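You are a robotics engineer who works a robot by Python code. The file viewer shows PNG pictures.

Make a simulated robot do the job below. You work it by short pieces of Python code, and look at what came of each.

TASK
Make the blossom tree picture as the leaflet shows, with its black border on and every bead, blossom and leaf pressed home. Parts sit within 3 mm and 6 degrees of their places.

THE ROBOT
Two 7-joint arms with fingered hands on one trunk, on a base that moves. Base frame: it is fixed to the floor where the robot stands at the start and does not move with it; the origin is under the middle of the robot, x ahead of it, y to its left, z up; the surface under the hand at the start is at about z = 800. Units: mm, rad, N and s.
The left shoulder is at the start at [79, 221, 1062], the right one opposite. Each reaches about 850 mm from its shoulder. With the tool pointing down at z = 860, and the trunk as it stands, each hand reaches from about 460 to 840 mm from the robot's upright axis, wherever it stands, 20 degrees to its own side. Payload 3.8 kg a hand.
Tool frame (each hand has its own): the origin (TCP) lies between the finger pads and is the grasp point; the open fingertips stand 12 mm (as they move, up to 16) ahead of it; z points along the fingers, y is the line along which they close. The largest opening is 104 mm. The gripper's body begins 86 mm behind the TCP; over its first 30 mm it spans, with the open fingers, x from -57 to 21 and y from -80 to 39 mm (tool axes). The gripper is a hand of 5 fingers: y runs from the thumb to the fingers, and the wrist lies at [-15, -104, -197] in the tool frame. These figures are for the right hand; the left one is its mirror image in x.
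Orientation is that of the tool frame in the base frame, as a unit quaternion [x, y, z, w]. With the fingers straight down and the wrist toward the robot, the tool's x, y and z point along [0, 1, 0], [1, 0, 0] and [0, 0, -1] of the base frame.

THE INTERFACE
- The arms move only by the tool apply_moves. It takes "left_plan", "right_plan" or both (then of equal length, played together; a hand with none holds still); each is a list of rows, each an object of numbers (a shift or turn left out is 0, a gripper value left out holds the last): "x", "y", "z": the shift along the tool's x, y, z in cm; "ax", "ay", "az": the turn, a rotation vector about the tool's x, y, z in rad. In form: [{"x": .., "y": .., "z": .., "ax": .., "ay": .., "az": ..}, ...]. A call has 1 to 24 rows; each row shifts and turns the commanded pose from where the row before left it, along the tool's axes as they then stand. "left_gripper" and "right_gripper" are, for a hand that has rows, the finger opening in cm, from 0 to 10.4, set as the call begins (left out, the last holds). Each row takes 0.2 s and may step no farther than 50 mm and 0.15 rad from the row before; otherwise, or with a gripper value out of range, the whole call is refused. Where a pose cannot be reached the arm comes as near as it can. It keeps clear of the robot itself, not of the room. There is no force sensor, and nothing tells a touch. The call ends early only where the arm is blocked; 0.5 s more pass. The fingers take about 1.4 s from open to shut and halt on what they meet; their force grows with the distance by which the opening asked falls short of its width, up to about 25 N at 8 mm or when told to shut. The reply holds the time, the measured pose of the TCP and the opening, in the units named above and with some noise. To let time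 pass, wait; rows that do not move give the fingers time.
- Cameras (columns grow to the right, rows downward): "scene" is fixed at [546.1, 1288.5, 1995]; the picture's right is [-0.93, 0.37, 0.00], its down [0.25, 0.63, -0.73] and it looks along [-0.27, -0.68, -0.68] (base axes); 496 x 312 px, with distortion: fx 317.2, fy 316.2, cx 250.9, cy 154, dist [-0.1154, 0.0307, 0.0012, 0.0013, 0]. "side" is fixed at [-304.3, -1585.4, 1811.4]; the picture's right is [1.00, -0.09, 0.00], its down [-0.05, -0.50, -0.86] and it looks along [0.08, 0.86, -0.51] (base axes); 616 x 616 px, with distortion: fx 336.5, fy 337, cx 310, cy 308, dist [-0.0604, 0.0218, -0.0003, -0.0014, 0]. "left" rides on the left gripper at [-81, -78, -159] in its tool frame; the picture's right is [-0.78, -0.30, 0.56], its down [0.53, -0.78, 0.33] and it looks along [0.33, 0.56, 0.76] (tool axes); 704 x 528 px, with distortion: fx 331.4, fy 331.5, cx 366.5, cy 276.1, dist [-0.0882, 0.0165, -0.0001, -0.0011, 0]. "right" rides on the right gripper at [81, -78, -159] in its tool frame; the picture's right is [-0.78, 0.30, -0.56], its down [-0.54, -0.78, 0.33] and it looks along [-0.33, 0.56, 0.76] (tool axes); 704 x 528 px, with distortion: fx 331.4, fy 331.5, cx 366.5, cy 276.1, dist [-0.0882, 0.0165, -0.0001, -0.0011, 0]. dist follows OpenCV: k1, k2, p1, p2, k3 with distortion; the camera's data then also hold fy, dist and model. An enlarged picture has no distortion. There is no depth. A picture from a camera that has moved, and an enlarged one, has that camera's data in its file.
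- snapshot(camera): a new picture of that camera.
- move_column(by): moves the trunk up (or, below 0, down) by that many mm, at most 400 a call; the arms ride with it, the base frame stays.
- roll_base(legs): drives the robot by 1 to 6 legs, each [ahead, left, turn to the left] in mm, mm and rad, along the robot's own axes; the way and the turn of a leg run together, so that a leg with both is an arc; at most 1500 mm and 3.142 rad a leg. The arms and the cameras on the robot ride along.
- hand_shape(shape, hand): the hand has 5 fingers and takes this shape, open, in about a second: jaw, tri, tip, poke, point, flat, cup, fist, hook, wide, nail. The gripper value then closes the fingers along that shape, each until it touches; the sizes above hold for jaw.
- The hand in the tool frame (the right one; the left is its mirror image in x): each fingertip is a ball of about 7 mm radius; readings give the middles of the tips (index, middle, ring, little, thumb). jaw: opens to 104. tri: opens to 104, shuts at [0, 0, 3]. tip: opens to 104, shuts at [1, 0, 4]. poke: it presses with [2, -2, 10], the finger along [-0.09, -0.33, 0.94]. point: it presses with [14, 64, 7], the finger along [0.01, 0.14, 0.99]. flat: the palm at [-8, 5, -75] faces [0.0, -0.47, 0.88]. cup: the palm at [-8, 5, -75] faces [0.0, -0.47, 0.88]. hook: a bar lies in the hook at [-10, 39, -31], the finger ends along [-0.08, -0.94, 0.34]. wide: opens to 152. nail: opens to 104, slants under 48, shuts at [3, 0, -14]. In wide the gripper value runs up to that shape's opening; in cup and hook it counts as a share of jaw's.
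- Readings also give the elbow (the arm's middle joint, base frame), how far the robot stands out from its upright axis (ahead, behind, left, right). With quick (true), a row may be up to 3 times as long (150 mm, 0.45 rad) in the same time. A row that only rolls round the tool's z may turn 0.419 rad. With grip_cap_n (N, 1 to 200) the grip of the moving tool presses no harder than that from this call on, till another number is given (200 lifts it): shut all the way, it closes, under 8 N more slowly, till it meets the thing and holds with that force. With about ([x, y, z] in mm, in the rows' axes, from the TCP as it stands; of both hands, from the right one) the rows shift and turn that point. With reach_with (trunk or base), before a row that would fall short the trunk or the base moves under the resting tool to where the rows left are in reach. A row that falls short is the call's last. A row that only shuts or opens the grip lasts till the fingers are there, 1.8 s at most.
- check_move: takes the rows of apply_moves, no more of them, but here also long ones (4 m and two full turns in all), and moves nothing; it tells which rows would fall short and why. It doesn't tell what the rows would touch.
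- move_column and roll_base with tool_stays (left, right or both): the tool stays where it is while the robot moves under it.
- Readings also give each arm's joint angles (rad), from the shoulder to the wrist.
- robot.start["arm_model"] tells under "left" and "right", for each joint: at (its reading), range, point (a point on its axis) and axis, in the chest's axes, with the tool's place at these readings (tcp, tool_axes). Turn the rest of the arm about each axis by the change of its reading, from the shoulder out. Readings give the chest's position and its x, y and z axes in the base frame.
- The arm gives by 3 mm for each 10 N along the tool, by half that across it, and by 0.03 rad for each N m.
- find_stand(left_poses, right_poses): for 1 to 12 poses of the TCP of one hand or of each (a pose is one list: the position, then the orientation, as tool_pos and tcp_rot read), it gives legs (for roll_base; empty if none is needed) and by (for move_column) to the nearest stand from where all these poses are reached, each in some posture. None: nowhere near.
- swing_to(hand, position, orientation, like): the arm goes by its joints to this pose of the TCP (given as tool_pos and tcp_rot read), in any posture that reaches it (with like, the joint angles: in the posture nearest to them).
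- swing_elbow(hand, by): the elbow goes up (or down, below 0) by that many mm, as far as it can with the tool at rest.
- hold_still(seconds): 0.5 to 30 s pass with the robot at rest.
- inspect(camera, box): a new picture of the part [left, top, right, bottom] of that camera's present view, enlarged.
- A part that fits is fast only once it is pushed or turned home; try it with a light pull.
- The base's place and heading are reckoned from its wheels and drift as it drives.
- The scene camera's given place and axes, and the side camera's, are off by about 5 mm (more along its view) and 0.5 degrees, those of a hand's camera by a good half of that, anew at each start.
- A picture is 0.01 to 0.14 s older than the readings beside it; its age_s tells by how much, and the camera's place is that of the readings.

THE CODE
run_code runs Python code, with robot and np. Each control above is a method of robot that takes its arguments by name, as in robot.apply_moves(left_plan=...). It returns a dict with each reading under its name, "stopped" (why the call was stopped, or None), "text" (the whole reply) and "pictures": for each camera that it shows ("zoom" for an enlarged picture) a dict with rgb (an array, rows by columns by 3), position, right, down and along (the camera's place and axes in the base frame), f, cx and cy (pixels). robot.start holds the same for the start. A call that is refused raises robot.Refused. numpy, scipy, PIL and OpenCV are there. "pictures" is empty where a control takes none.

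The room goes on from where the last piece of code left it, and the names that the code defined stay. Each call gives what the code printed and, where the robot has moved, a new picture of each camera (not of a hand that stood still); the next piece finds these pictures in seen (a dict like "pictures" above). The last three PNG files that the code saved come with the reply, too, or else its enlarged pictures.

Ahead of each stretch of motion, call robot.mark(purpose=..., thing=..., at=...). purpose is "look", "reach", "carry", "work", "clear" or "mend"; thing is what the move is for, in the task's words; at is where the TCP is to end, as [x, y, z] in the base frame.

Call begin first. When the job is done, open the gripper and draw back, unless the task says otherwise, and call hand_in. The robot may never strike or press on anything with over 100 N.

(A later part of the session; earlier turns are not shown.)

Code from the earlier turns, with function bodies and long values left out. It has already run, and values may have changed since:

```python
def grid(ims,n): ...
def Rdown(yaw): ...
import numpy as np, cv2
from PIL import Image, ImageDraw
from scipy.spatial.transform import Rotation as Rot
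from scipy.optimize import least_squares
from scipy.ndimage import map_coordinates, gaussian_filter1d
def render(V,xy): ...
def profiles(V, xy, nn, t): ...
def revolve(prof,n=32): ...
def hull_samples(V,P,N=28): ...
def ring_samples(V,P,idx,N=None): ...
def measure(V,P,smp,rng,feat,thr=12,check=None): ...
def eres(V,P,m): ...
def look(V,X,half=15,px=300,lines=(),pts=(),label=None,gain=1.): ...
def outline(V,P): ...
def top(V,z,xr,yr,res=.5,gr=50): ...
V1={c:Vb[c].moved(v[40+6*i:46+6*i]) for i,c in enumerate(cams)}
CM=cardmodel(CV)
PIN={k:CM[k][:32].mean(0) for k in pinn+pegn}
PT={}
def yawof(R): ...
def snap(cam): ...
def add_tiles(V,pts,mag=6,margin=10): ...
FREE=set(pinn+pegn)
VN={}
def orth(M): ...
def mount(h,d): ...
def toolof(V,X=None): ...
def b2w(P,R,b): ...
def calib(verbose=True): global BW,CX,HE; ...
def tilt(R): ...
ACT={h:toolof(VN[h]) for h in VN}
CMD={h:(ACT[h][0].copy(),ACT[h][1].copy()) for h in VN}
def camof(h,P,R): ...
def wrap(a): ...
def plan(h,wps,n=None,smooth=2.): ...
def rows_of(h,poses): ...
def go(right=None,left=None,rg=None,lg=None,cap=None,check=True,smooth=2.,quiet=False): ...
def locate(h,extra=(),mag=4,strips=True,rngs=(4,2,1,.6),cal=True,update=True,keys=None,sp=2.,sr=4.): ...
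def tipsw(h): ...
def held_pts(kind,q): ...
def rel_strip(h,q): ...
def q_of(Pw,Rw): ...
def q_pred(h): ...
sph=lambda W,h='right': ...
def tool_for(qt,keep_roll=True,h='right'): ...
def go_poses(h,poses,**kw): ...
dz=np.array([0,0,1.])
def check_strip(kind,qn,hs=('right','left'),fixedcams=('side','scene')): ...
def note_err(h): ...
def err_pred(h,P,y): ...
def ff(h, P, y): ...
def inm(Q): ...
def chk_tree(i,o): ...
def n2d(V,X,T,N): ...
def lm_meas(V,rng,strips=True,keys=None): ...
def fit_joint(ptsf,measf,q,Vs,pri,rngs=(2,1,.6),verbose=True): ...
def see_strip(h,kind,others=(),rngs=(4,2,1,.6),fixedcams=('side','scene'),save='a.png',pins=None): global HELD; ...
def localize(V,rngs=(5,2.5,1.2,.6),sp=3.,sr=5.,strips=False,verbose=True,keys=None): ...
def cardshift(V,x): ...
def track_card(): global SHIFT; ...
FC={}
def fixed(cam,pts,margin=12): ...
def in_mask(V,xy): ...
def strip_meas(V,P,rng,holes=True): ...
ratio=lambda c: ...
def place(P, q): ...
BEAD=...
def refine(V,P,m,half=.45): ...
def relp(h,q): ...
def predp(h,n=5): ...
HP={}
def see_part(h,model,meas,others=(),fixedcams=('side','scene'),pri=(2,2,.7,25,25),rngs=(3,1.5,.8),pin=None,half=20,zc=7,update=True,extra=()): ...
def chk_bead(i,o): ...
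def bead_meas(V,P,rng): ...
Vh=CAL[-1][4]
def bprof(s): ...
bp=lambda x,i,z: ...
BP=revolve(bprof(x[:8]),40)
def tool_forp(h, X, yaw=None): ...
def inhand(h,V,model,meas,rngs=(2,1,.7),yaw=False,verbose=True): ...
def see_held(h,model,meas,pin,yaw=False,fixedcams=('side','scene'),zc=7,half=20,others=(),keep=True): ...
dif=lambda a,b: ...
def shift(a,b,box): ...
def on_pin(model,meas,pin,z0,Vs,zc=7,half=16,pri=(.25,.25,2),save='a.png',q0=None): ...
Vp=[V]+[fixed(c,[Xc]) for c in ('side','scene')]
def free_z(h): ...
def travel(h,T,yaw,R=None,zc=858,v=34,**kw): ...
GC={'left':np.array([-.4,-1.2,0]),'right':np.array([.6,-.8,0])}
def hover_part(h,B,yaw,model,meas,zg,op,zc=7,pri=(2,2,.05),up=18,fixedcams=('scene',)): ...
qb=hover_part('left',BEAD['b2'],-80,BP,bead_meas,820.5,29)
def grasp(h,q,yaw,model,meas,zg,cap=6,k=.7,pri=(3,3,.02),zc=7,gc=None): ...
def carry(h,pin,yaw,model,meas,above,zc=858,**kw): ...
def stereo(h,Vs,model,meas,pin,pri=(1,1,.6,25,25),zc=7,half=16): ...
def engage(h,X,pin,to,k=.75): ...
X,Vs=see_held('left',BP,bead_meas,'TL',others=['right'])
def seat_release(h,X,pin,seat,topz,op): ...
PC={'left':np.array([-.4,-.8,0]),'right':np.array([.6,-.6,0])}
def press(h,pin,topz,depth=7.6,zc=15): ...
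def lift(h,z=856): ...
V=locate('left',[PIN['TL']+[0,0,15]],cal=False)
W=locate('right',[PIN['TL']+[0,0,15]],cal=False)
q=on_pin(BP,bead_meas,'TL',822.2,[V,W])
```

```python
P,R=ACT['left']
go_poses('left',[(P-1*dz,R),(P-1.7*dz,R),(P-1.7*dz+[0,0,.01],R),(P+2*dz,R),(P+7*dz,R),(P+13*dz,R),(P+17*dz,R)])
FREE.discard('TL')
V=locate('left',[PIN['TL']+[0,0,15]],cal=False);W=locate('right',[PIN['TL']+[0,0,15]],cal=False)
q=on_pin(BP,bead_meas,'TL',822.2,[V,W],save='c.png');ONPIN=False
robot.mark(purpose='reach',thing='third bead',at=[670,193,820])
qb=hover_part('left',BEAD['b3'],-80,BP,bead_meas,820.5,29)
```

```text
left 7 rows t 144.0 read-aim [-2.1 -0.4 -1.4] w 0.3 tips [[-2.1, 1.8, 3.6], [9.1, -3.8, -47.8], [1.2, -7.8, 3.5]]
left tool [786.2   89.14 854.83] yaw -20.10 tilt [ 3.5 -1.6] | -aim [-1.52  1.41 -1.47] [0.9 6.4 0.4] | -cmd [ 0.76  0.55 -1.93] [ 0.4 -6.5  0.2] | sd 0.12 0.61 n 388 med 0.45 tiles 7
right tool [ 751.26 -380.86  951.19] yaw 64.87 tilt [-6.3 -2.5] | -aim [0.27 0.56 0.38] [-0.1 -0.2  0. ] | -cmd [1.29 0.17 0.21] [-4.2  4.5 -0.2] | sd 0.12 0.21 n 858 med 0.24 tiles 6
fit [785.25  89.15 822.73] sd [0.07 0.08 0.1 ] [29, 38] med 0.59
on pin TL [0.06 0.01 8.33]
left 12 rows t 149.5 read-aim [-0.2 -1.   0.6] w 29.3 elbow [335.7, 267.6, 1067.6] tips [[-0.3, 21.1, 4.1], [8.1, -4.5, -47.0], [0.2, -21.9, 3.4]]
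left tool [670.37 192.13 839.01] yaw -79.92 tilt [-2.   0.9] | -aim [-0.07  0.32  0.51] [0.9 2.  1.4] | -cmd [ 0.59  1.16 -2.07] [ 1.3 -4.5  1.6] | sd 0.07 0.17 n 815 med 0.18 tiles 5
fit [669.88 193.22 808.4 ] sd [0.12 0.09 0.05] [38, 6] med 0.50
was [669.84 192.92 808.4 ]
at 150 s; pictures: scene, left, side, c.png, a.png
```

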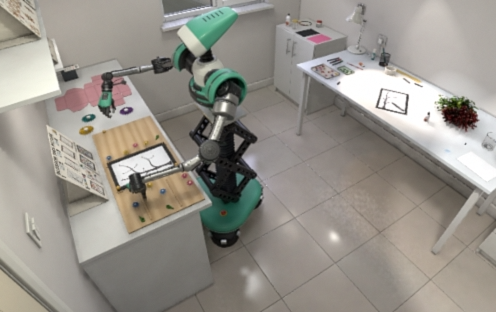

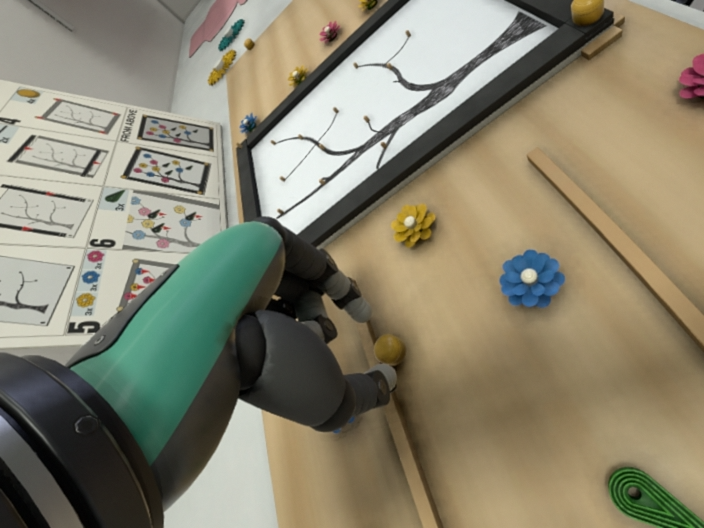

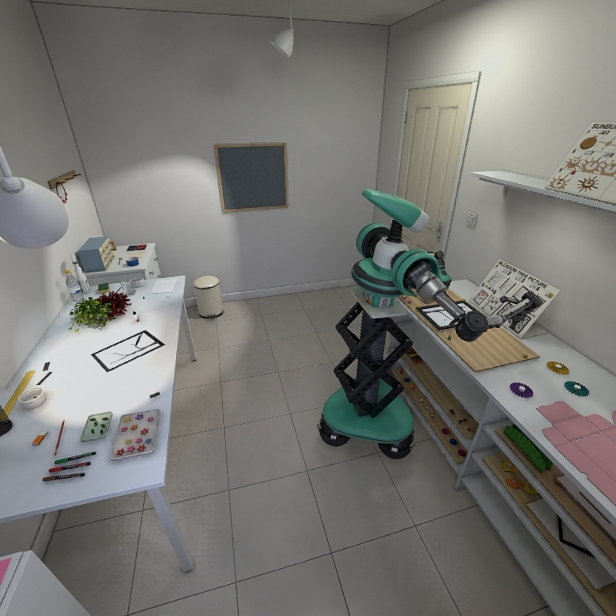

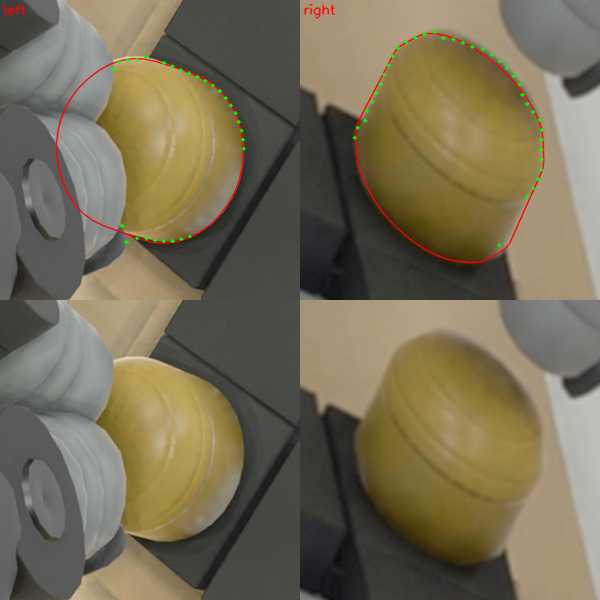

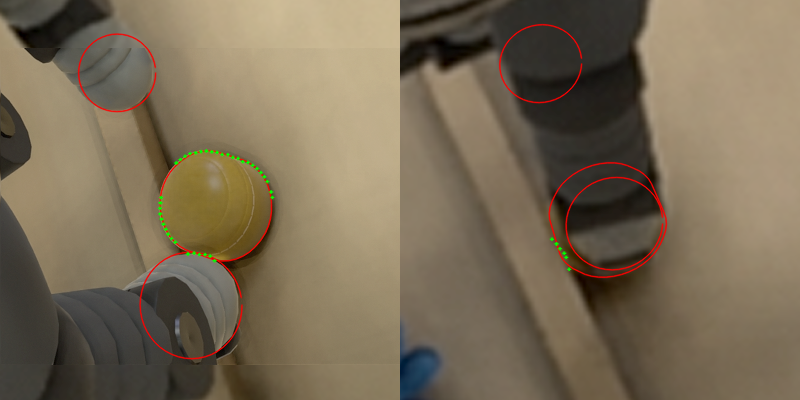

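```python
q2=grasp('left',qb,-80,BP,bead_meas,820.4)
assert np.abs(HP['left'][0][:2]-GC['left'][:2]).max()<3
robot.mark(purpose='carry',thing='third bead',at=[514,-179,835])
X=carry('left','BR',-20,BP,bead_meas,20.5,others=['right'])
q=stereo('left',[VN['left'],VN['right']]+[fixed(c,[X]) for c in FC],BP,bead_meas,'BR')
```

```text
left 1 rows t 152.5 read-aim [ 0.1 -1.9  1. ] w 15.1 elbow [337.8, 254.4, 1064.2] tips [[-0.6, 13.1, 4.2], [8.3, -2.1, -52.1], [-0.5, -15.8, 3.0]]
left tool [670.56 192.31 820.63] yaw -79.92 tilt [-1.8  1.2] | -aim [0.11 0.2  0.23] [1.2 1.8 1.4] | -cmd [ 0.79  1.38 -1.84] [ 2.5 -2.7  3. ] | sd 0.06 0.16 n 817 med 0.24 tiles 5
fit [669.19 192.55 808.4 ] sd [0.12 0.09 0.02] [28] med 0.39
in hand [-1.29 -0.46 12.23] moved [-0.69 -0.67  0.  ]
left 21 rows t 157.0 read-aim [-2.  -1.3  1.4] w 15.4 elbow [250.4, 137.3, 951.6] tips [[0.3, 14.1, 3.9], [9.3, -4.0, -53.3], [-0.5, -15.5, 1.4]]
left tool [ 515.54 -177.6   848.22] yaw -19.82 tilt [ 0.1 -1. ] | -aim [0.15 0.59 1.09] [-0.  -2.   3.1] | -cmd [ 0.25 -0.11 -2.48] [ 2.4 -4.8  6.1] | sd 0.38 1.34 n 76 med 0.30 tiles 5
in hand [-1.87 -0.52 12.23] change [-0.58 -0.07] turn 0 n 37 med 0.33 world [ 514.41 -179.2   835.99] sd [0.08 0.06 0.27]
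part - pin BR [-0.08  0.06 21.59] tilt [-0. -2.] yaw 60.1
right tool [ 751.16 -380.91  951.29] yaw 64.86 tilt [-6.1 -2.5] | -aim [-0.09 -0.05  0.1 ] [ 0.1 -0.2 -0.2] | -cmd [1.2  0.12 0.31] [-4.1  4.3 -0.5] | sd 0.14 0.25 n 822 med 0.24 tiles 6
fit [ 513.92 -179.03  835.77   54.79    2.81] sd [ 0.16  0.15  0.12 17.62 21.26] [37, 28, 58, 36] med 0.44
stereo part - pin BR [-0.58  0.22 21.37] in hand [-1.91 -1.06 11.52]
at 157 s; pictures: scene, left, side, a.png, b.png
```

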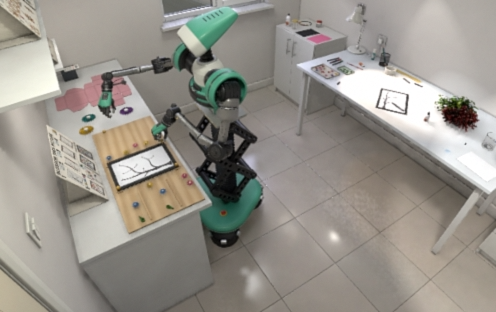

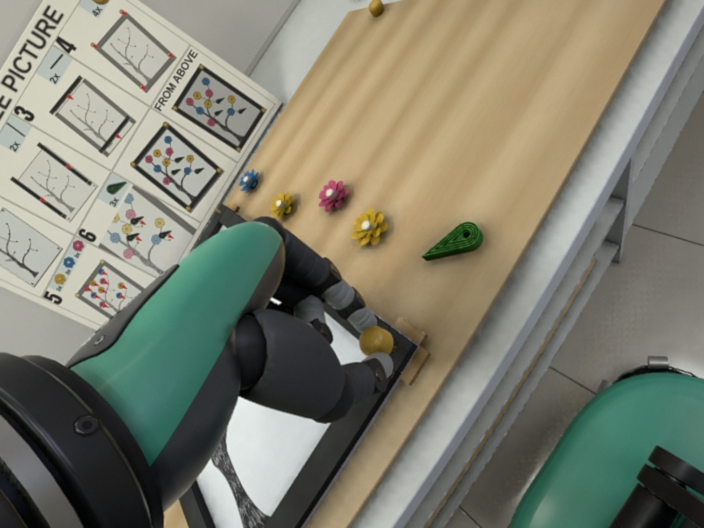

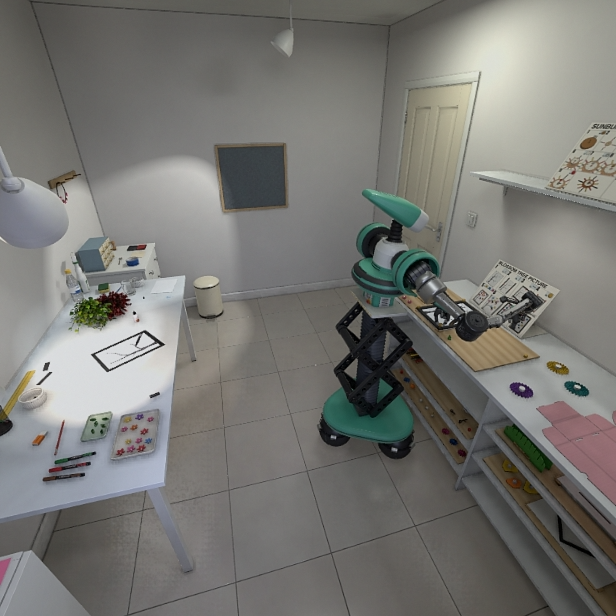

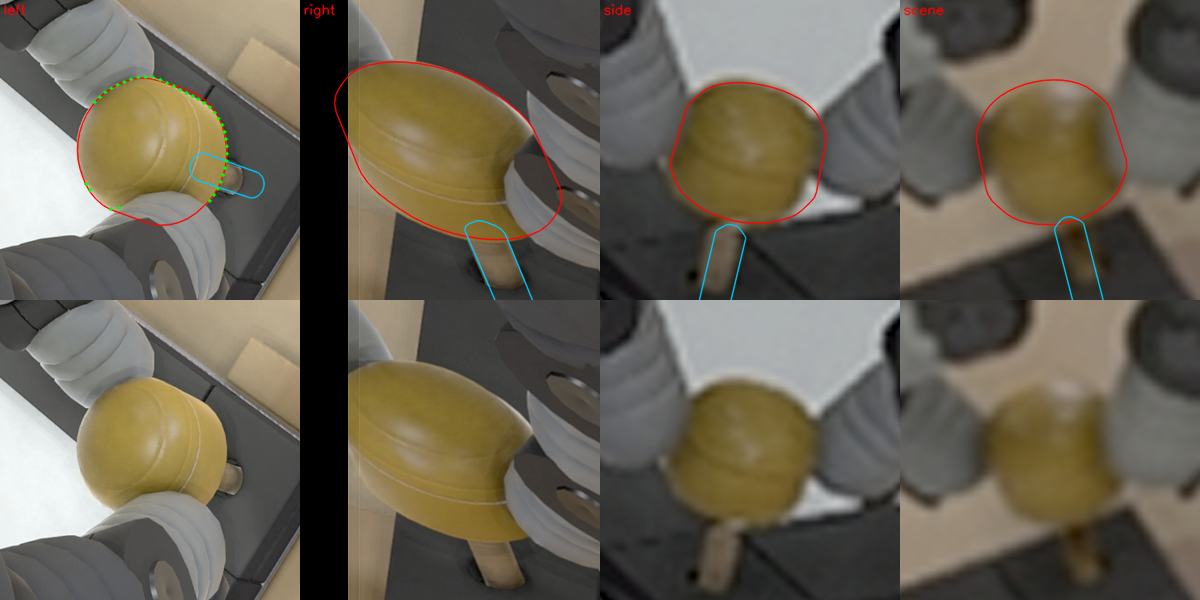

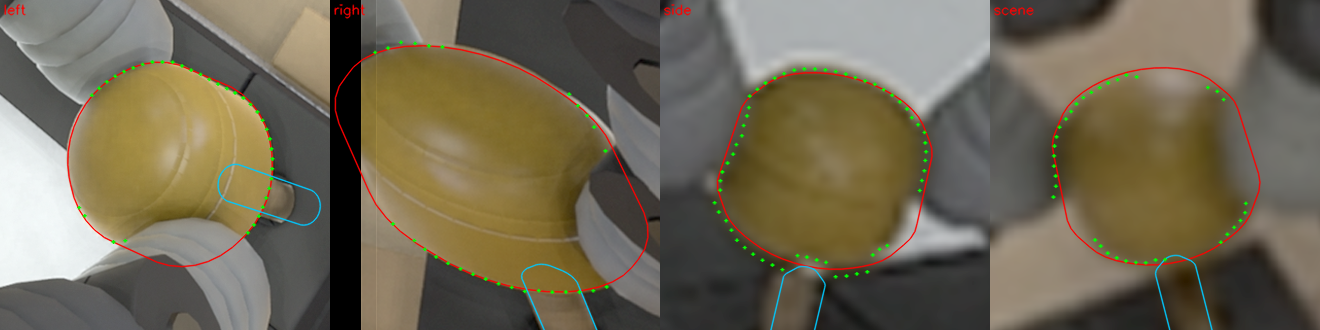

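```python
def ridge(V,P,smp,rng):
    a,b,w,nn=smp;X=P[a]*(1-w)+P[b]*w;xy=V.n(X);dep=V.depth(X);t=np.arange(-rng-.8,rng+.81,.04)
    pr,ff_=profiles(V,xy,nn/dep[:,None],t);wt=np.zeros(len(a));out=xy.copy()
    for i in range(len(a)):
        if ff_[i]==0: continue
        c=pr[i,len(t)//2]
        if not(np.median(pr[i,:,2]/(pr[i,:,0]+1))<.55): continue
        sg=max(dep[i]/ff_[i],.11)/.04;g=np.abs(gaussian_filter1d(pr[i].mean(-1),sg,order=2,mode='nearest'))*sg*sg
        j=np.argmax(np.where(np.abs(t)<=rng,g,-1))
        if g[j]>1.3: out[i]=xy[i]+nn[i]/dep[i]*t[j];wt[i]=dep[i]/.1
    k=wt>0;return (a[k],b[k],w[k],nn[k],out[k],wt[k])
def ring_meas(V,P,idx,rng):
    a,b,w,nn=ring_samples(V,P,idx);X=(P[a]+P[b])/2;c=P[idx].mean(0);e=V.pos-c
    k=((X-c)@e/np.linalg.norm(X-c,axis=1)/np.linalg.norm(e[:2]))>.25
    return ridge(V,P,(a[k],b[k],w[k],nn[k]),rng)
hs=[]
for W,X_ in ((Vh,np.r_[567.21,104.32,808.4]),(Vp[0],np.r_[476.14,33.37,822.23]),(V1['right'],np.r_[683.0,124.2,808.4])):
    x=[5.0]
    for rng in (1,.5):
        rp=lambda x:revolve([(9.,x[0])],40)+X_;m=ring_meas(W,rp(x),np.arange(40),rng)
        x=least_squares(lambda x:eres(W,rp(x),m),x,loss='cauchy').x
    print(x,len(m[0]),np.median(np.abs(eres(W,rp(x),m))));hs.append(x[0])
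HR=float(np.median(hs));NB=len(BP);BP2=np.r_[BP,revolve([(9.,HR)],40)]
def bead_meas2(V,P,rng):
    m=bead_meas(V,P[:NB],rng)
    if V.cam in('left','right'): m=tuple(np.concatenate([x,y]) for x,y in zip(m,ring_meas(V,P,NB+np.arange(40),min(rng,1.3))))
    return m
q=stereo('left',[VN['left'],VN['right']]+[fixed(c,[X]) for c in FC],BP2,bead_meas2,'BR',pri=(1,1,.6,150,150))
```

```text
[1.97] 17 0.2603426467983568
[1.94] 15 0.24895490876956486
[5.66] 2 2.7980912149790687
fit [ 513.97 -178.54  835.78  125.59   -1.83] sd [ 0.22  0.14  0.11 17.57 28.45] [43, 37, 58, 37] med 0.38
stereo part - pin BR [-0.52  0.71 21.38] in hand [-1.45 -1.18 11.52]
at 157 s; pictures: b.png
```

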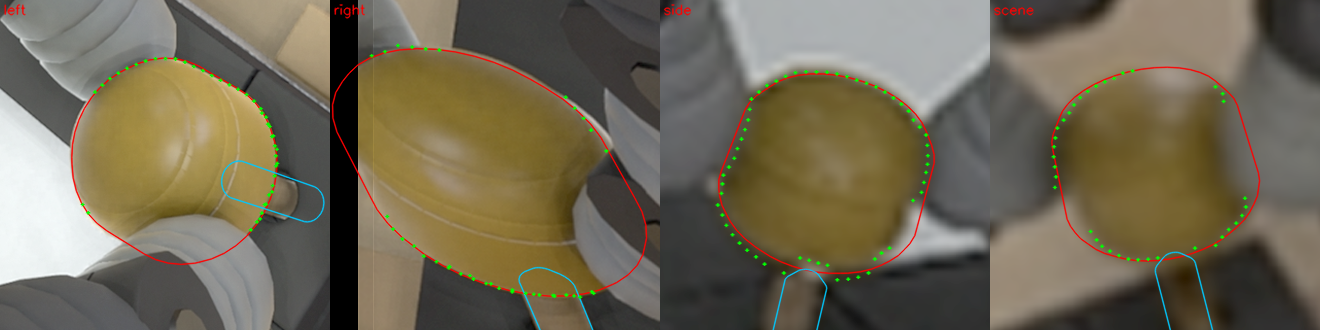

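```python
for W,X_ in ((Vh,np.r_[567.21,104.32,808.4]),(Vp[0],np.r_[476.14,33.37,822.23])):
    out=[]
    for h_ in np.arange(5,12,.2):
        P=revolve([(9.,h_)],80)+X_;e=W.pos-X_;k=((P-X_)[:,:2]@e[:2]/9/np.linalg.norm(e[:2]))>.6
        out.append(render(W,W.n(P[k])[None]).mean())
    out=np.array(out);d=out-gaussian_filter1d(out,3);print(np.arange(5,12,.2)[d.argmax()],d.round(0))
```

```text
9.000000000000004 [ 0.  0.  0. -0. -0. -0. -0. -0. -0. -0. -0. -0. -0. -1. -1. -3. -5. -8. -6.  7. 21. 16.  0. -7. -6. -4. -2. -2. -1.  0.  2.  2.  0. -2. -1.]
9.000000000000004 [-1. -1. -0. -0.  0.  0.  0.  0.  0.  0. -0. -0. -0. -1. -1. -2. -4. -6. -5.  7. 18. 12. -1. -6. -5. -3. -2. -1. -1.  0.  2.  3.  0. -2. -2.]
at 157 s; pictures: none, as the robot has not moved
```

```python
HR=9.08;BP2=np.r_[BP,revolve([(9.,HR)],40)]
HP['left']=relp('left',np.r_[514.2,-179.1,835.9,0,0])
def stereo(h,Vs,model,meas,pin,pri=(1,1,.6,25,25),zc=7,half=16,rngs=(1.5,1,.7)):
    q,ms,Vs=fit_joint(lambda q:place(model,q),meas,predp(h,len(pri)),Vs,pri,rngs);ACT[h]=toolof(Vs[0]);HP[h]=relp(h,q)
    print('stereo part - pin',pin,(q[:3]-PIN[pin]).round(2),'in hand',HP[h][0])
    Pw=place(model,q);ex=[(Pw[NB:],(255,0,255))] if model is BP2 else []
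    grid([look(W,q[:3]+[0,0,zc],half,330,[(outline(W,Pw),(255,0,0)),(outline(W,CM[pin]),(0,200,255))]+ex,[(m[4],(0,255,0))],W.cam,gain=1.4) for W,m in zip(Vs,ms)],len(Vs)).save('b.png');return q
q=stereo('left',[VN['left'],VN['right']]+[fixed(c,[X]) for c in FC],BP2,bead_meas2,'BR',pri=(1,1,.6,150,150))
```

```text
fit [ 513.52 -178.79  835.7    73.22   81.59] sd [ 0.12  0.11  0.12  6.85 10.06] [48, 38, 57, 35] med 0.42
stereo part - pin BR [-0.97  0.47 21.3 ] in hand [-1.82 -1.53 11.74]
at 157 s; pictures: b.png
```

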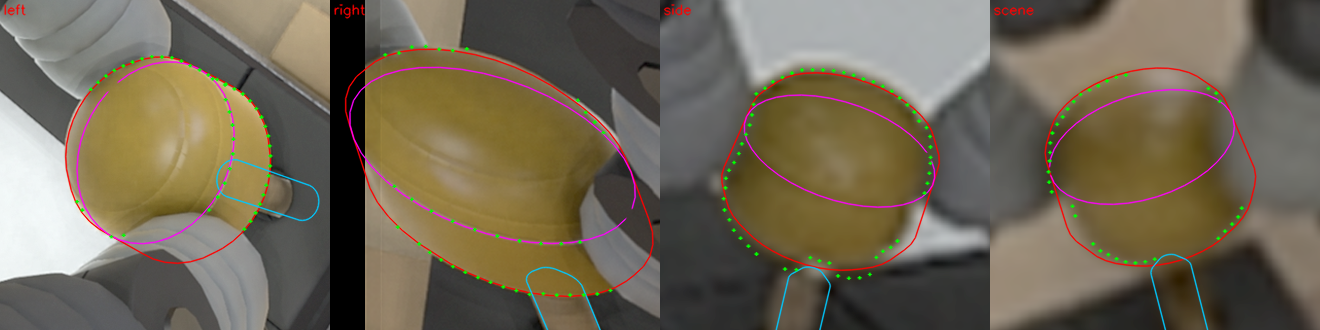

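```python
import inspect
names=['do','show','zoom','snap','look','grid','top','outline','revolve','hull_samples','measure','refine','eres','place','fit_joint','fixed','add_tiles','locate','go','go_poses','ff','note_err','travel','hover_part','grasp','carry','see_held','inhand','stereo','tool_forp','predp','relp','engage','seat_release','on_pin','press','lift','sph','tipsw','dz','bead_meas','bead_meas2','BP','BP2','track_card']
X0=predp('left')[:3]+[0,0,7]
VL=locate('left',[X0,PIN['BR']],cal=False);VR=locate('right',[X0],cal=False)
Vs=[VL,VR,fixed('side',[X0]),fixed('scene',[X0])]
q=stereo('left',Vs,BP2,bead_meas2,'BR',pri=(1,1,.6,40,40))
print(q, PIN['BR'])
Image.fromarray(snap('left')['rgb']).save('a.png')
```

```text
left tool [ 515.7  -177.58  847.5 ] yaw -19.83 tilt [-1.9  2.7] | -aim [0.14 0.06 0.05] [-0.3  3.1  0.3] | -cmd [ 0.42 -0.08 -3.2 ] [ 6.1 -2.8  6. ] | sd 0.43 1.84 n 71 med 0.15 tiles 5
right tool [ 751.13 -380.91  951.31] yaw 64.86 tilt [-6.1 -2.5] | -aim [-0.03 -0.    0.03] [-0.1 -0.  -0.1] | -cmd [1.17 0.12 0.34] [-4.2  4.3 -0.6] | sd 0.14 0.24 n 828 med 0.24 tiles 6
fit [ 513.44 -178.8   835.75   74.74   84.37] sd [ 0.12  0.11  0.11  6.97 10.11] [48, 36, 55, 36] med 0.44
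stereo part - pin BR [-1.06  0.46 21.35] in hand [-1.98 -1.72 11.33]
[ 513.44 -178.8   835.75   74.74   84.37] [ 514.5  -179.25  814.4 ]
at 157 s; pictures: b.png, a.png
```

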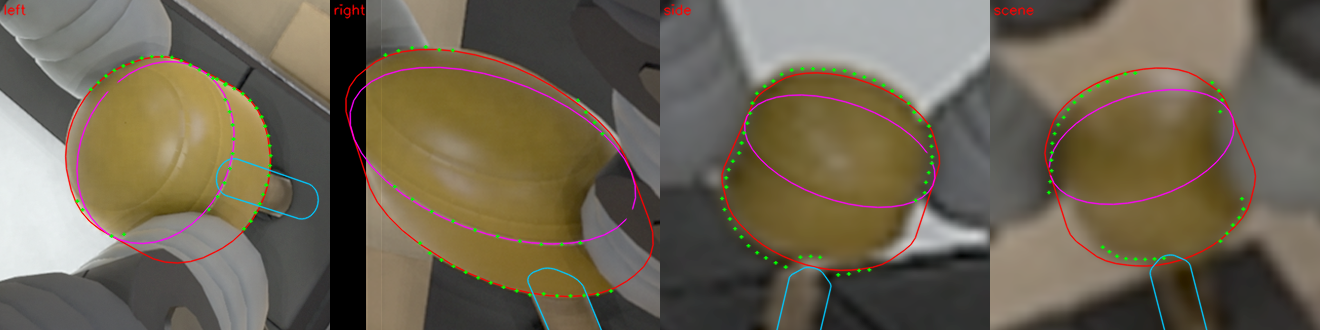

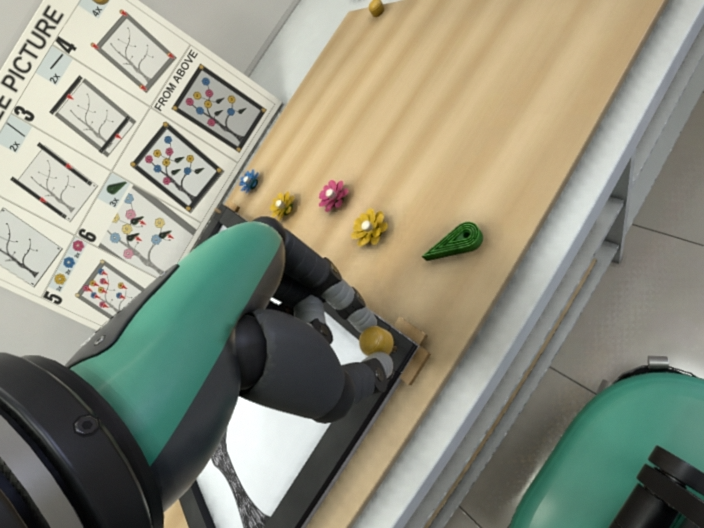

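```python
robot.mark(purpose="carry",thing="bead onto the near right corner pin",at=[515,-178,834])
Pt,Rt=tool_forp('left',PIN['BR']+[0,0,18.0],-20)
P,R=ACT['left'];print(P,Pt,tilt(Rt))
rv=Rot.from_matrix(Rt@R.T).as_rotvec()
go_poses('left',[(P+(Pt-P)*f,Rot.from_rotvec(rv*f).as_matrix()@R) for f in (.25,.65,1)])
X0=predp('left')[:3]+[0,0,7]
VL=locate('left',[X0,PIN['BR']],cal=False);VR=locate('right',[X0],cal=False)
Vs=[VL,VR,fixed('side',[X0]),fixed('scene',[X0])]
q=stereo('left',Vs,BP2,bead_meas2,'BR',pri=(1,1,.6,40,40))
```

```text
[ 515.76 -177.57  847.08] [ 515.86 -177.18  843.76] [ 81.6 -69.9]
left 3 rows t 158.0 read-aim [-1.9 -0.1  2. ] w 15.4 tips [[0.3, 14.1, 3.9], [9.3, -4.0, -53.3], [-0.5, -15.5, 1.4]]
left tool [ 514.1  -177.57  844.57] yaw -20.24 tilt [ 77.1 -72.3] | -aim [-1.76 -0.38  0.81] [-1.9  4.  -6.5] | -cmd [-1.28 -0.43 -2.81] [ 6.4  1.6 -0.6] | sd 0.77 1.68 n 59 med 0.11 tiles 6
right tool [ 750.87 -380.85  951.35] yaw 64.84 tilt [-5.9 -2.6] | -aim [-0.26  0.06  0.04] [-0.  -0.2 -0.3] | -cmd [0.9  0.18 0.37] [-4.2  4.1 -0.8] | sd 0.14 0.25 n 824 med 0.25 tiles 6
fit [ 512.91 -178.98  832.34   -0.17   10.8 ] sd [ 0.13  0.17  0.17  6.93 10.02] [45, 34, 51, 27] med 0.41
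stereo part - pin BR [-1.58  0.27 17.94] in hand [-1.82 -1.61 11.73]
at 158 s; pictures: scene, left, side, b.png
```

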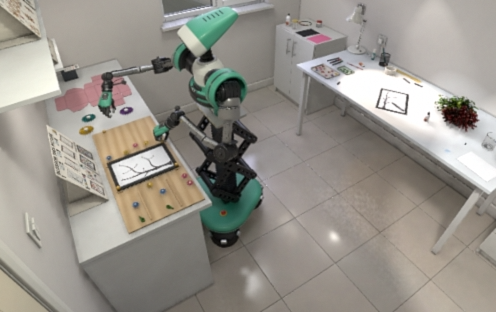

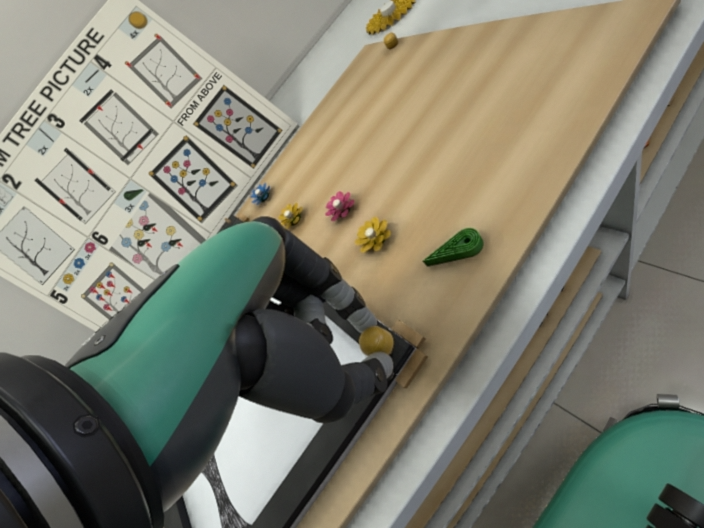

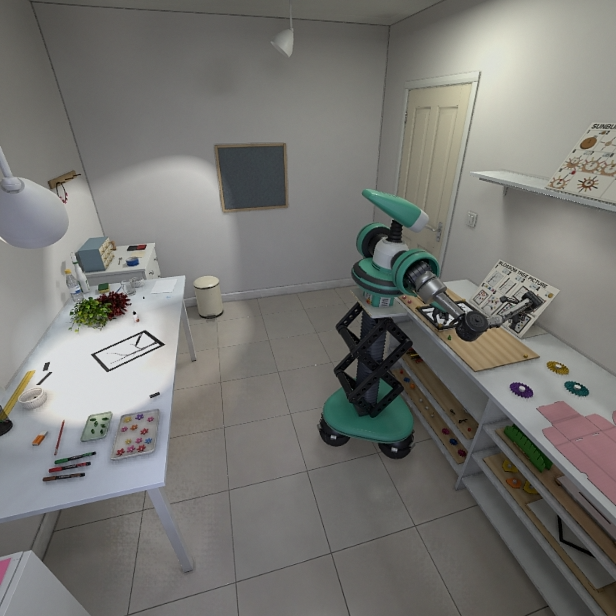

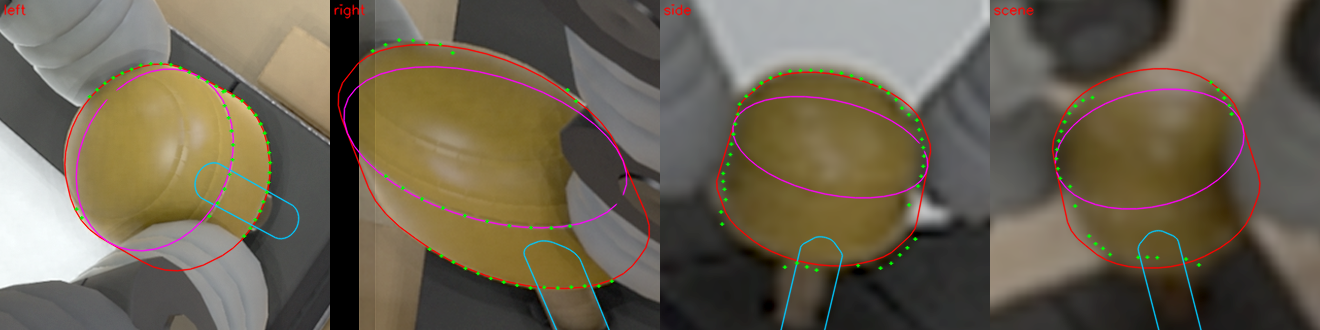

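```python
engage('left',q,'BR',13.5,k=.85)
X0=predp('left')[:3]+[0,0,7]
VL=locate('left',[X0,PIN['BR']],cal=False);VR=locate('right',[X0],cal=False)
Vs=[VL,VR,fixed('side',[X0]),fixed('scene',[X0])]
q=stereo('left',Vs,BP2,bead_meas2,'BR',pri=(1,1,1,40,40))
```

```text
left 4 rows t 159.0 read-aim [ 1.1 -1.2  2. ] w 15.5 tips [[0.3, 14.1, 3.9], [9.3, -4.0, -53.3], [-0.5, -15.5, 1.4]]
left tool [ 515.92 -177.63  841.19] yaw -20.38 tilt [ 80.6 -75.7] | -aim [ 0.43 -0.42  1.54] [-3.1 -2.5 -0.8] | -cmd [-0.81 -0.24 -1.75] [ 3.2 -2.1 -3.2] | sd 0.33 1.20 n 61 med 0.07 tiles 6
right tool [ 750.93 -380.92  951.31] yaw 64.85 tilt [-5.9 -2.5] | -aim [ 0.06 -0.07 -0.04] [ 0.1 -0.   0.2] | -cmd [0.97 0.11 0.33] [-4.1  4.  -0.6] | sd 0.14 0.25 n 803 med 0.24 tiles 6
fit [ 515.1  -179.4   829.04    1.12   17.62] sd [ 0.12  0.13  0.14  7.09 10.09] [46, 43, 51, 25] med 0.47
stereo part - pin BR [ 0.61 -0.15 14.64] in hand [-1.4  -1.39 12.35]
at 159 s; pictures: scene, left, side, b.png
```

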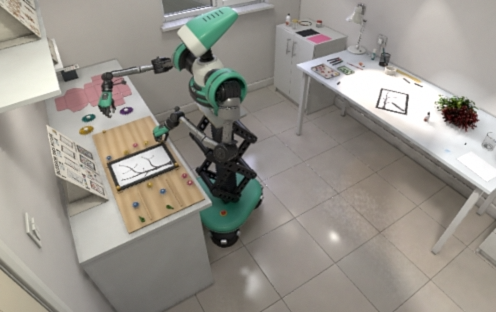

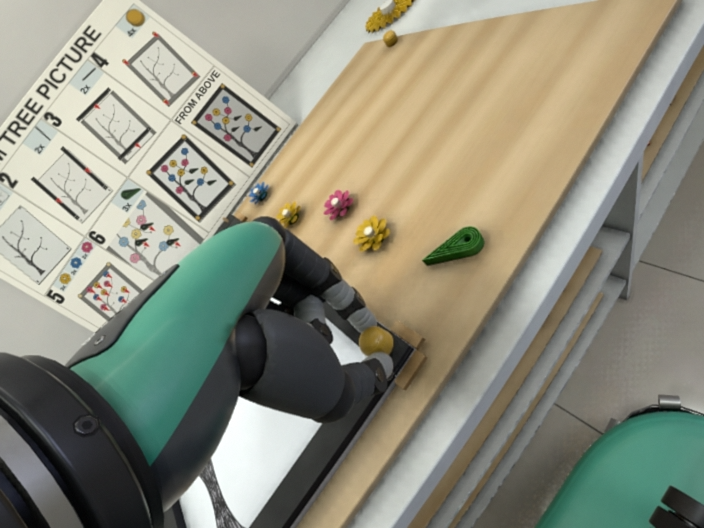

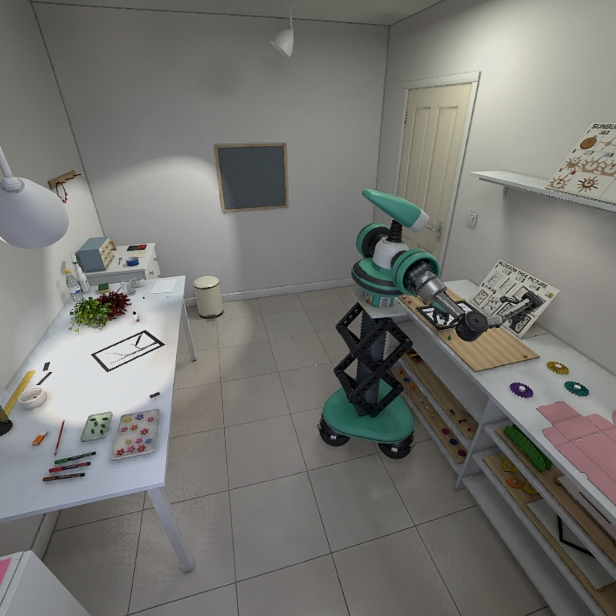

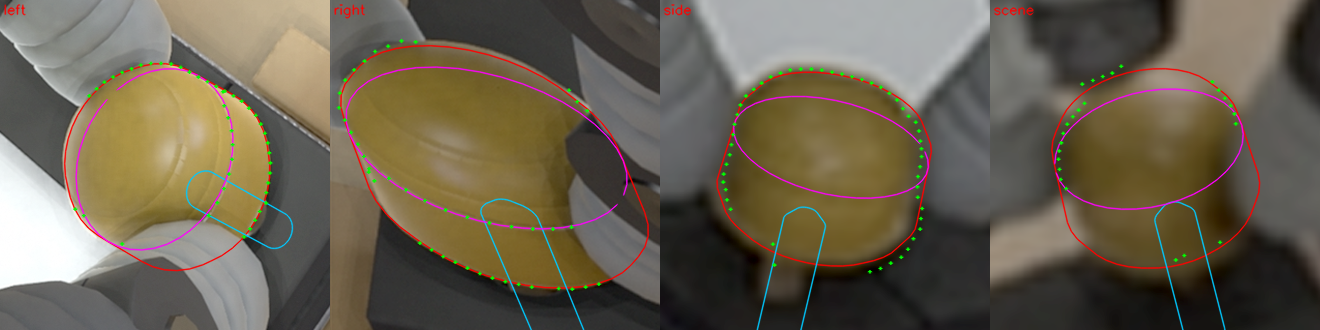

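```python
def slerpR(R0,R1,f): return Rot.from_rotvec(Rot.from_matrix(R1@R0.T).as_rotvec()*f).as_matrix()@R0
def seat_release(h,X,pin,seat,topz,op,level=True,lat=.5):
    P,R=ACT[h];D=X[2]-PIN[pin][2]-seat-.2;d=np.r_[(PIN[pin]-X[:3])[:2],0]*lat
    if D>.5: go_poses(h,[(P+d-D*f*dz,R) for f in ((.5,1) if D<4 else (.35,.75,1))])
    P,R=ACT[h];R1=Rdown(yawof(R)) if level else R;zt=topz+11.2+3.5;T=PIN[pin]-R1@PC[h];T[2]=zt;H=zt-P[2]
    go_poses(h,[(P+.1*dz,R),(P+.3*dz,R),(P+.25*H*dz,R),(P+.6*H*dz,slerpR(R,R1,.35)),((P+T)/2*[1,1,0]+[0,0,P[2]+.88*H],slerpR(R,R1,.75)),(T,R1)],**{h+'_gripper':op/10})
seat_release('left',q,'BR',7.8,836.3,26)
ONPIN=True
X0=PIN['BR']+[0,0,15]
VL=locate('left',[X0],cal=False);VR=locate('right',[X0],cal=False)
qq=on_pin(BP,bead_meas,'BR',822.2,[VL,VR,fixed('side',[X0]),fixed('scene',[X0])])
ONPIN=False
```

```text
left 3 rows t 159.9 read-aim [ 0.2 -0.9  1.4] w 15.5 tips [[0.3, 14.1, 3.9], [9.3, -4.0, -53.3], [-0.5, -15.5, 1.4]]
left 6 rows t 162.4 read-aim [ 0.5  1.5 -1.7] w 24.9 tips [[1.1, 21.2, 4.6], [7.8, -3.8, -48.4], [0.3, -20.3, 2.4]]
left tool [ 515.21 -177.88  848.23] yaw -20.14 tilt [-1.   1.8] | -aim [-0.18  1.28 -2.77] [1.8 1.  4. ] | -cmd [-1.02  1.03 -4.33] [ 3.9 -0.7  0.9] | sd 0.39 1.35 n 91 med 0.34 tiles 5
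right tool [ 750.11 -380.99  951.21] yaw 64.75 tilt [-5.8 -2.7] | -aim [-0.82 -0.07 -0.1 ] [-0.2 -0.  -1.8] | -cmd [0.15 0.04 0.24] [-4.3  4.  -2.4] | sd 0.14 0.24 n 824 med 0.25 tiles 6
fit [ 514.   -179.18  822.13] sd [0.06 0.07 0.12] [41, 23, 38, 32] med 0.42
on pin BR [-0.49  0.07  7.74]
at 162 s; pictures: scene, left, side, a.png
```

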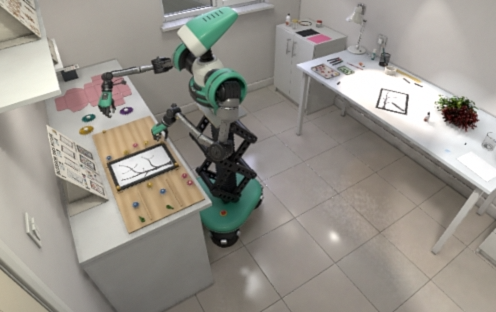

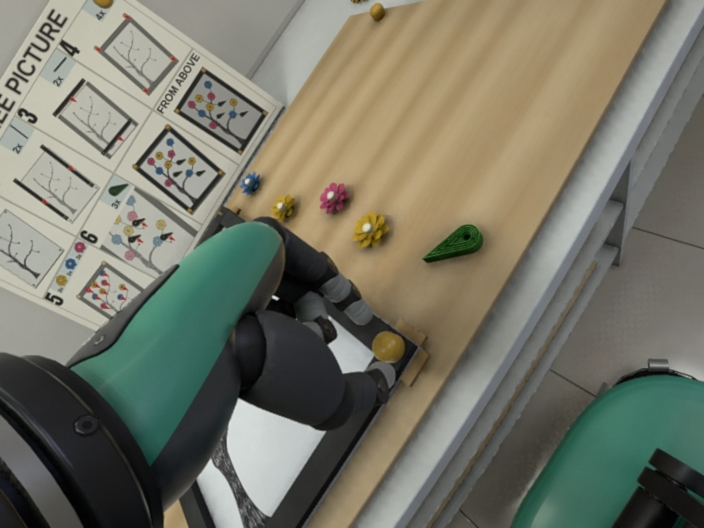

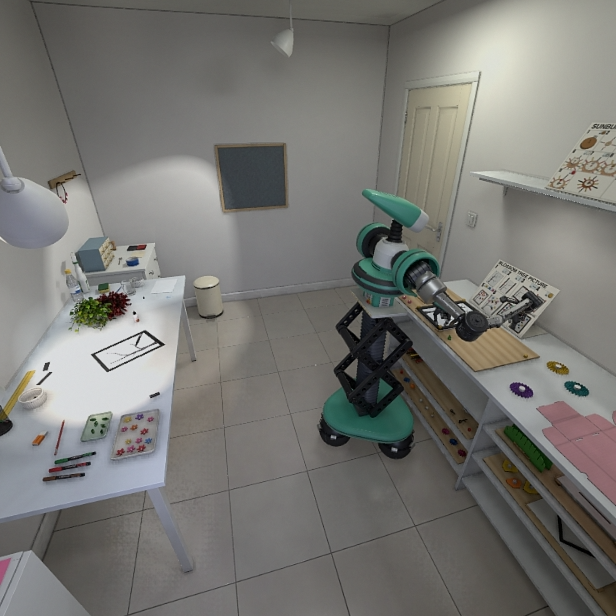

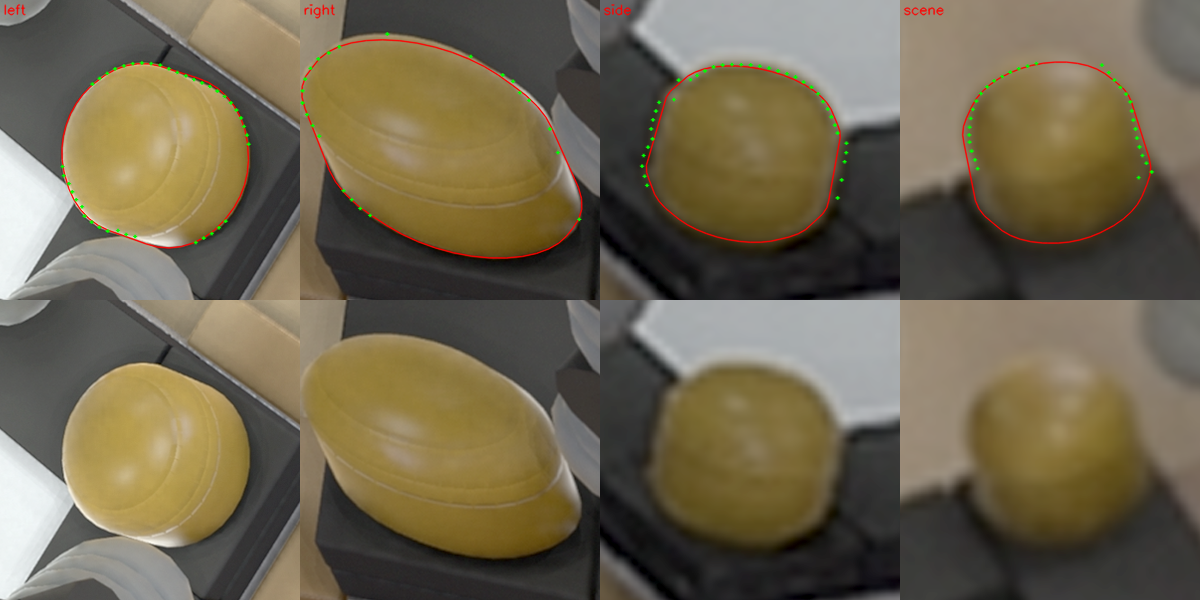

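```python
robot.mark(purpose="work",thing="press the near right bead home",at=[515,-179,846])
F=press('left','BR',836.3,depth=9.6)
FREE.discard('BR')
ONPIN=True
VR=locate('right',[X0],cal=False)
qq=on_pin(BP,bead_meas,'BR',822.2,[VN['left'],VR,fixed('side',[X0]),fixed('scene',[X0])])
ONPIN=False
```

```text
left 7 rows t 165.1 read-aim [ 1.5 -3.3  9.7] w 0.3 tips [[-2.2, 3.3, 4.1], [8.7, -3.6, -53.2], [2.3, -6.6, 3.3]]
left tool [ 514.79 -181.12  846.64] yaw -20.17 tilt [-4.6 -4.4] | -aim [-0.53 -2.48 -0.26] [-6.2  3.6 -0.6] | -cmd [-1.54 -1.4   5.01] [-2.3  2.9  0.3] | sd 0.79 2.45 n 45 med 0.49 tiles 5
PRESS about 31 N, tool z - top 10.3
right tool [ 749.16 -380.93  951.58] yaw 64.75 tilt [-5.3 -3.1] | -aim [-0.95  0.06  0.37] [-0.5 -0.5 -0. ] | -cmd [-0.81  0.1   0.61] [-4.8  3.5 -2.4] | sd 0.14 0.25 n 819 med 0.28 tiles 6
fit [ 514.06 -178.73  821.62] sd [0.08 0.1  0.2 ] [22, 16, 14, 17] med 0.50
on pin BR [-0.44  0.53  7.22]
at 165 s; pictures: scene, left, side, c.png, a.png
```

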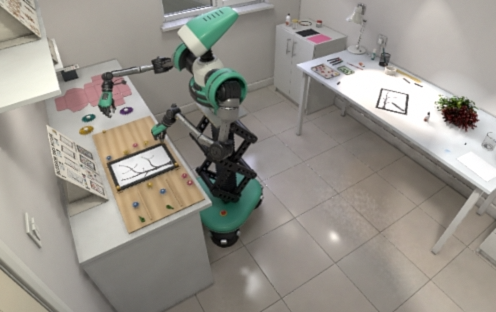

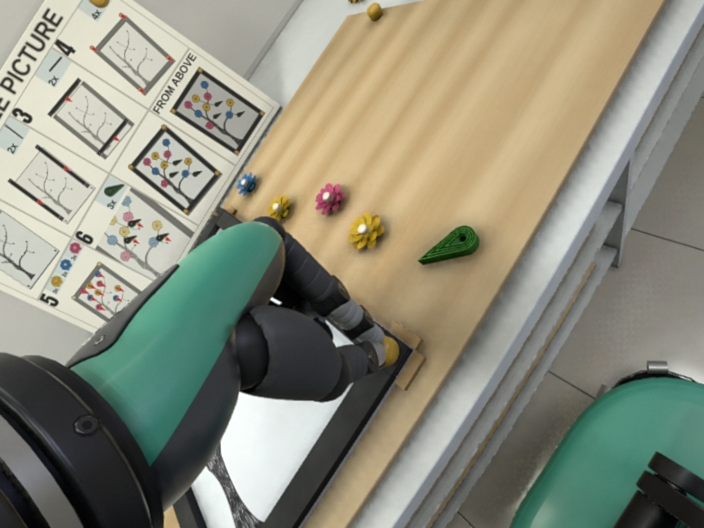

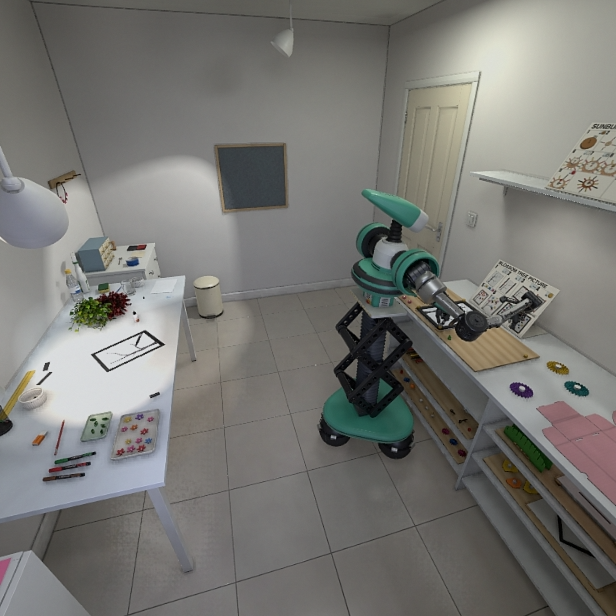

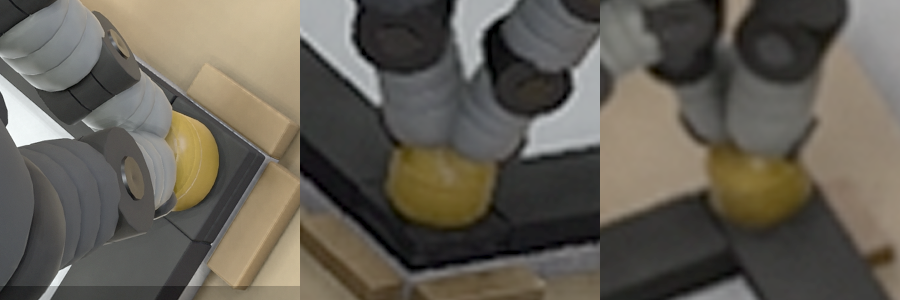

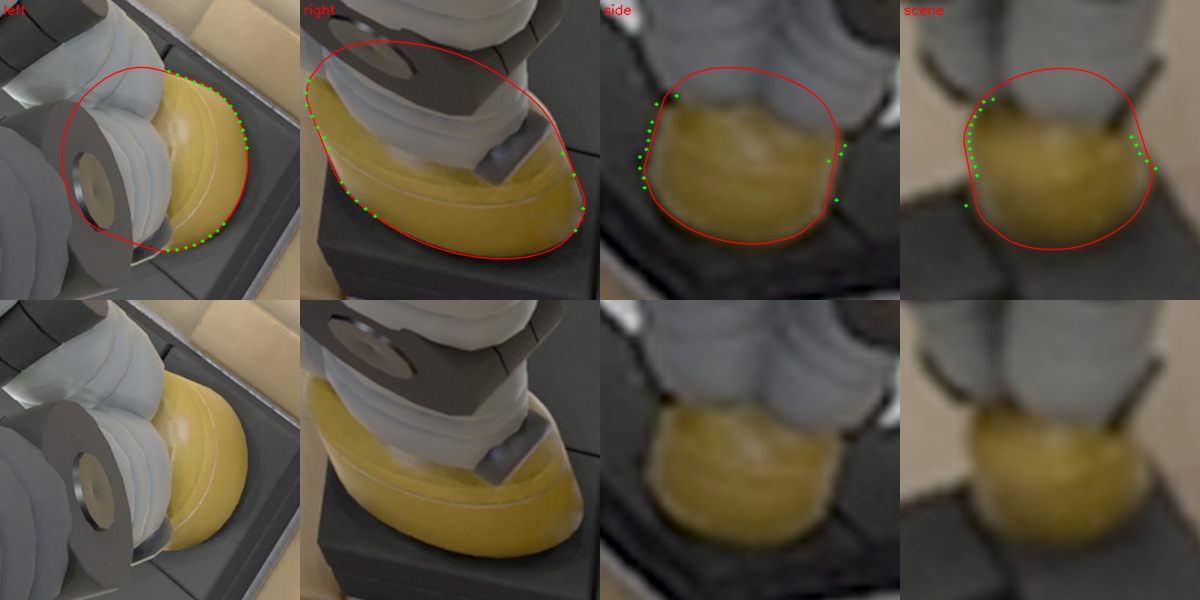

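```python
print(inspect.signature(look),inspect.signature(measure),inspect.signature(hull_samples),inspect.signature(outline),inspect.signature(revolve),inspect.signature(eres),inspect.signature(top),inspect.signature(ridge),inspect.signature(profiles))
print({k:np.round(v,1) for k,v in PT.items()})
pts=[np.r_[PT[k][:2],815] for k in ('yR2','pR','yR1','bR')]+[[542,-249,812]]
VL=VN['left'];add_tiles(VL,pts,6,22);VR=VN['right'];add_tiles(VR,pts,6,22)
grid([look(W,np.array(p,float),26,380,gain=1.2) for W in (VL,VR) for p in pts],5).save('a.png')
```

```text
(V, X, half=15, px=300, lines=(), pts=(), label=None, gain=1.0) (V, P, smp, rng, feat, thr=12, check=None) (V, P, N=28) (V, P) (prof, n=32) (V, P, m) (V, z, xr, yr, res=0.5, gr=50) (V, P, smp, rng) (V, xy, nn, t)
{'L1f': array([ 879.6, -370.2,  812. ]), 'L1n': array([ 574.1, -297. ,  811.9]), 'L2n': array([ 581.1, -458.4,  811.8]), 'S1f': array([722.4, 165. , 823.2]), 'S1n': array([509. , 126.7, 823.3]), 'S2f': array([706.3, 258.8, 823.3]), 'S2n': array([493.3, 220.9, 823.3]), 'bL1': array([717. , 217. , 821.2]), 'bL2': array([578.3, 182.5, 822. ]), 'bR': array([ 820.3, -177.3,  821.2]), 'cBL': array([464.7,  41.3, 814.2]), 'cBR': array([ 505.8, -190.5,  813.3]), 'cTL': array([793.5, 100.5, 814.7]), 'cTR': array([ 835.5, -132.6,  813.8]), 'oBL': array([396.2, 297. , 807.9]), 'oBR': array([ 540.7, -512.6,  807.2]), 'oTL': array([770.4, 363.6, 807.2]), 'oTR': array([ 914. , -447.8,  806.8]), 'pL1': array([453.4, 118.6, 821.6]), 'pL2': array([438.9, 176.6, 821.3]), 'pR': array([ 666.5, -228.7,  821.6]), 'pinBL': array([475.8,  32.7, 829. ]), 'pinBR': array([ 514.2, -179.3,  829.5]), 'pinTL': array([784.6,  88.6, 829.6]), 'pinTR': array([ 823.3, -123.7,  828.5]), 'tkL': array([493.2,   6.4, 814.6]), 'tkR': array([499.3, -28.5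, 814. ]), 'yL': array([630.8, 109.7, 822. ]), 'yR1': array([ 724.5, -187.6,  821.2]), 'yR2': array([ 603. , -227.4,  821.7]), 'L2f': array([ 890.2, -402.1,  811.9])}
at 165 s; pictures: a.png
```

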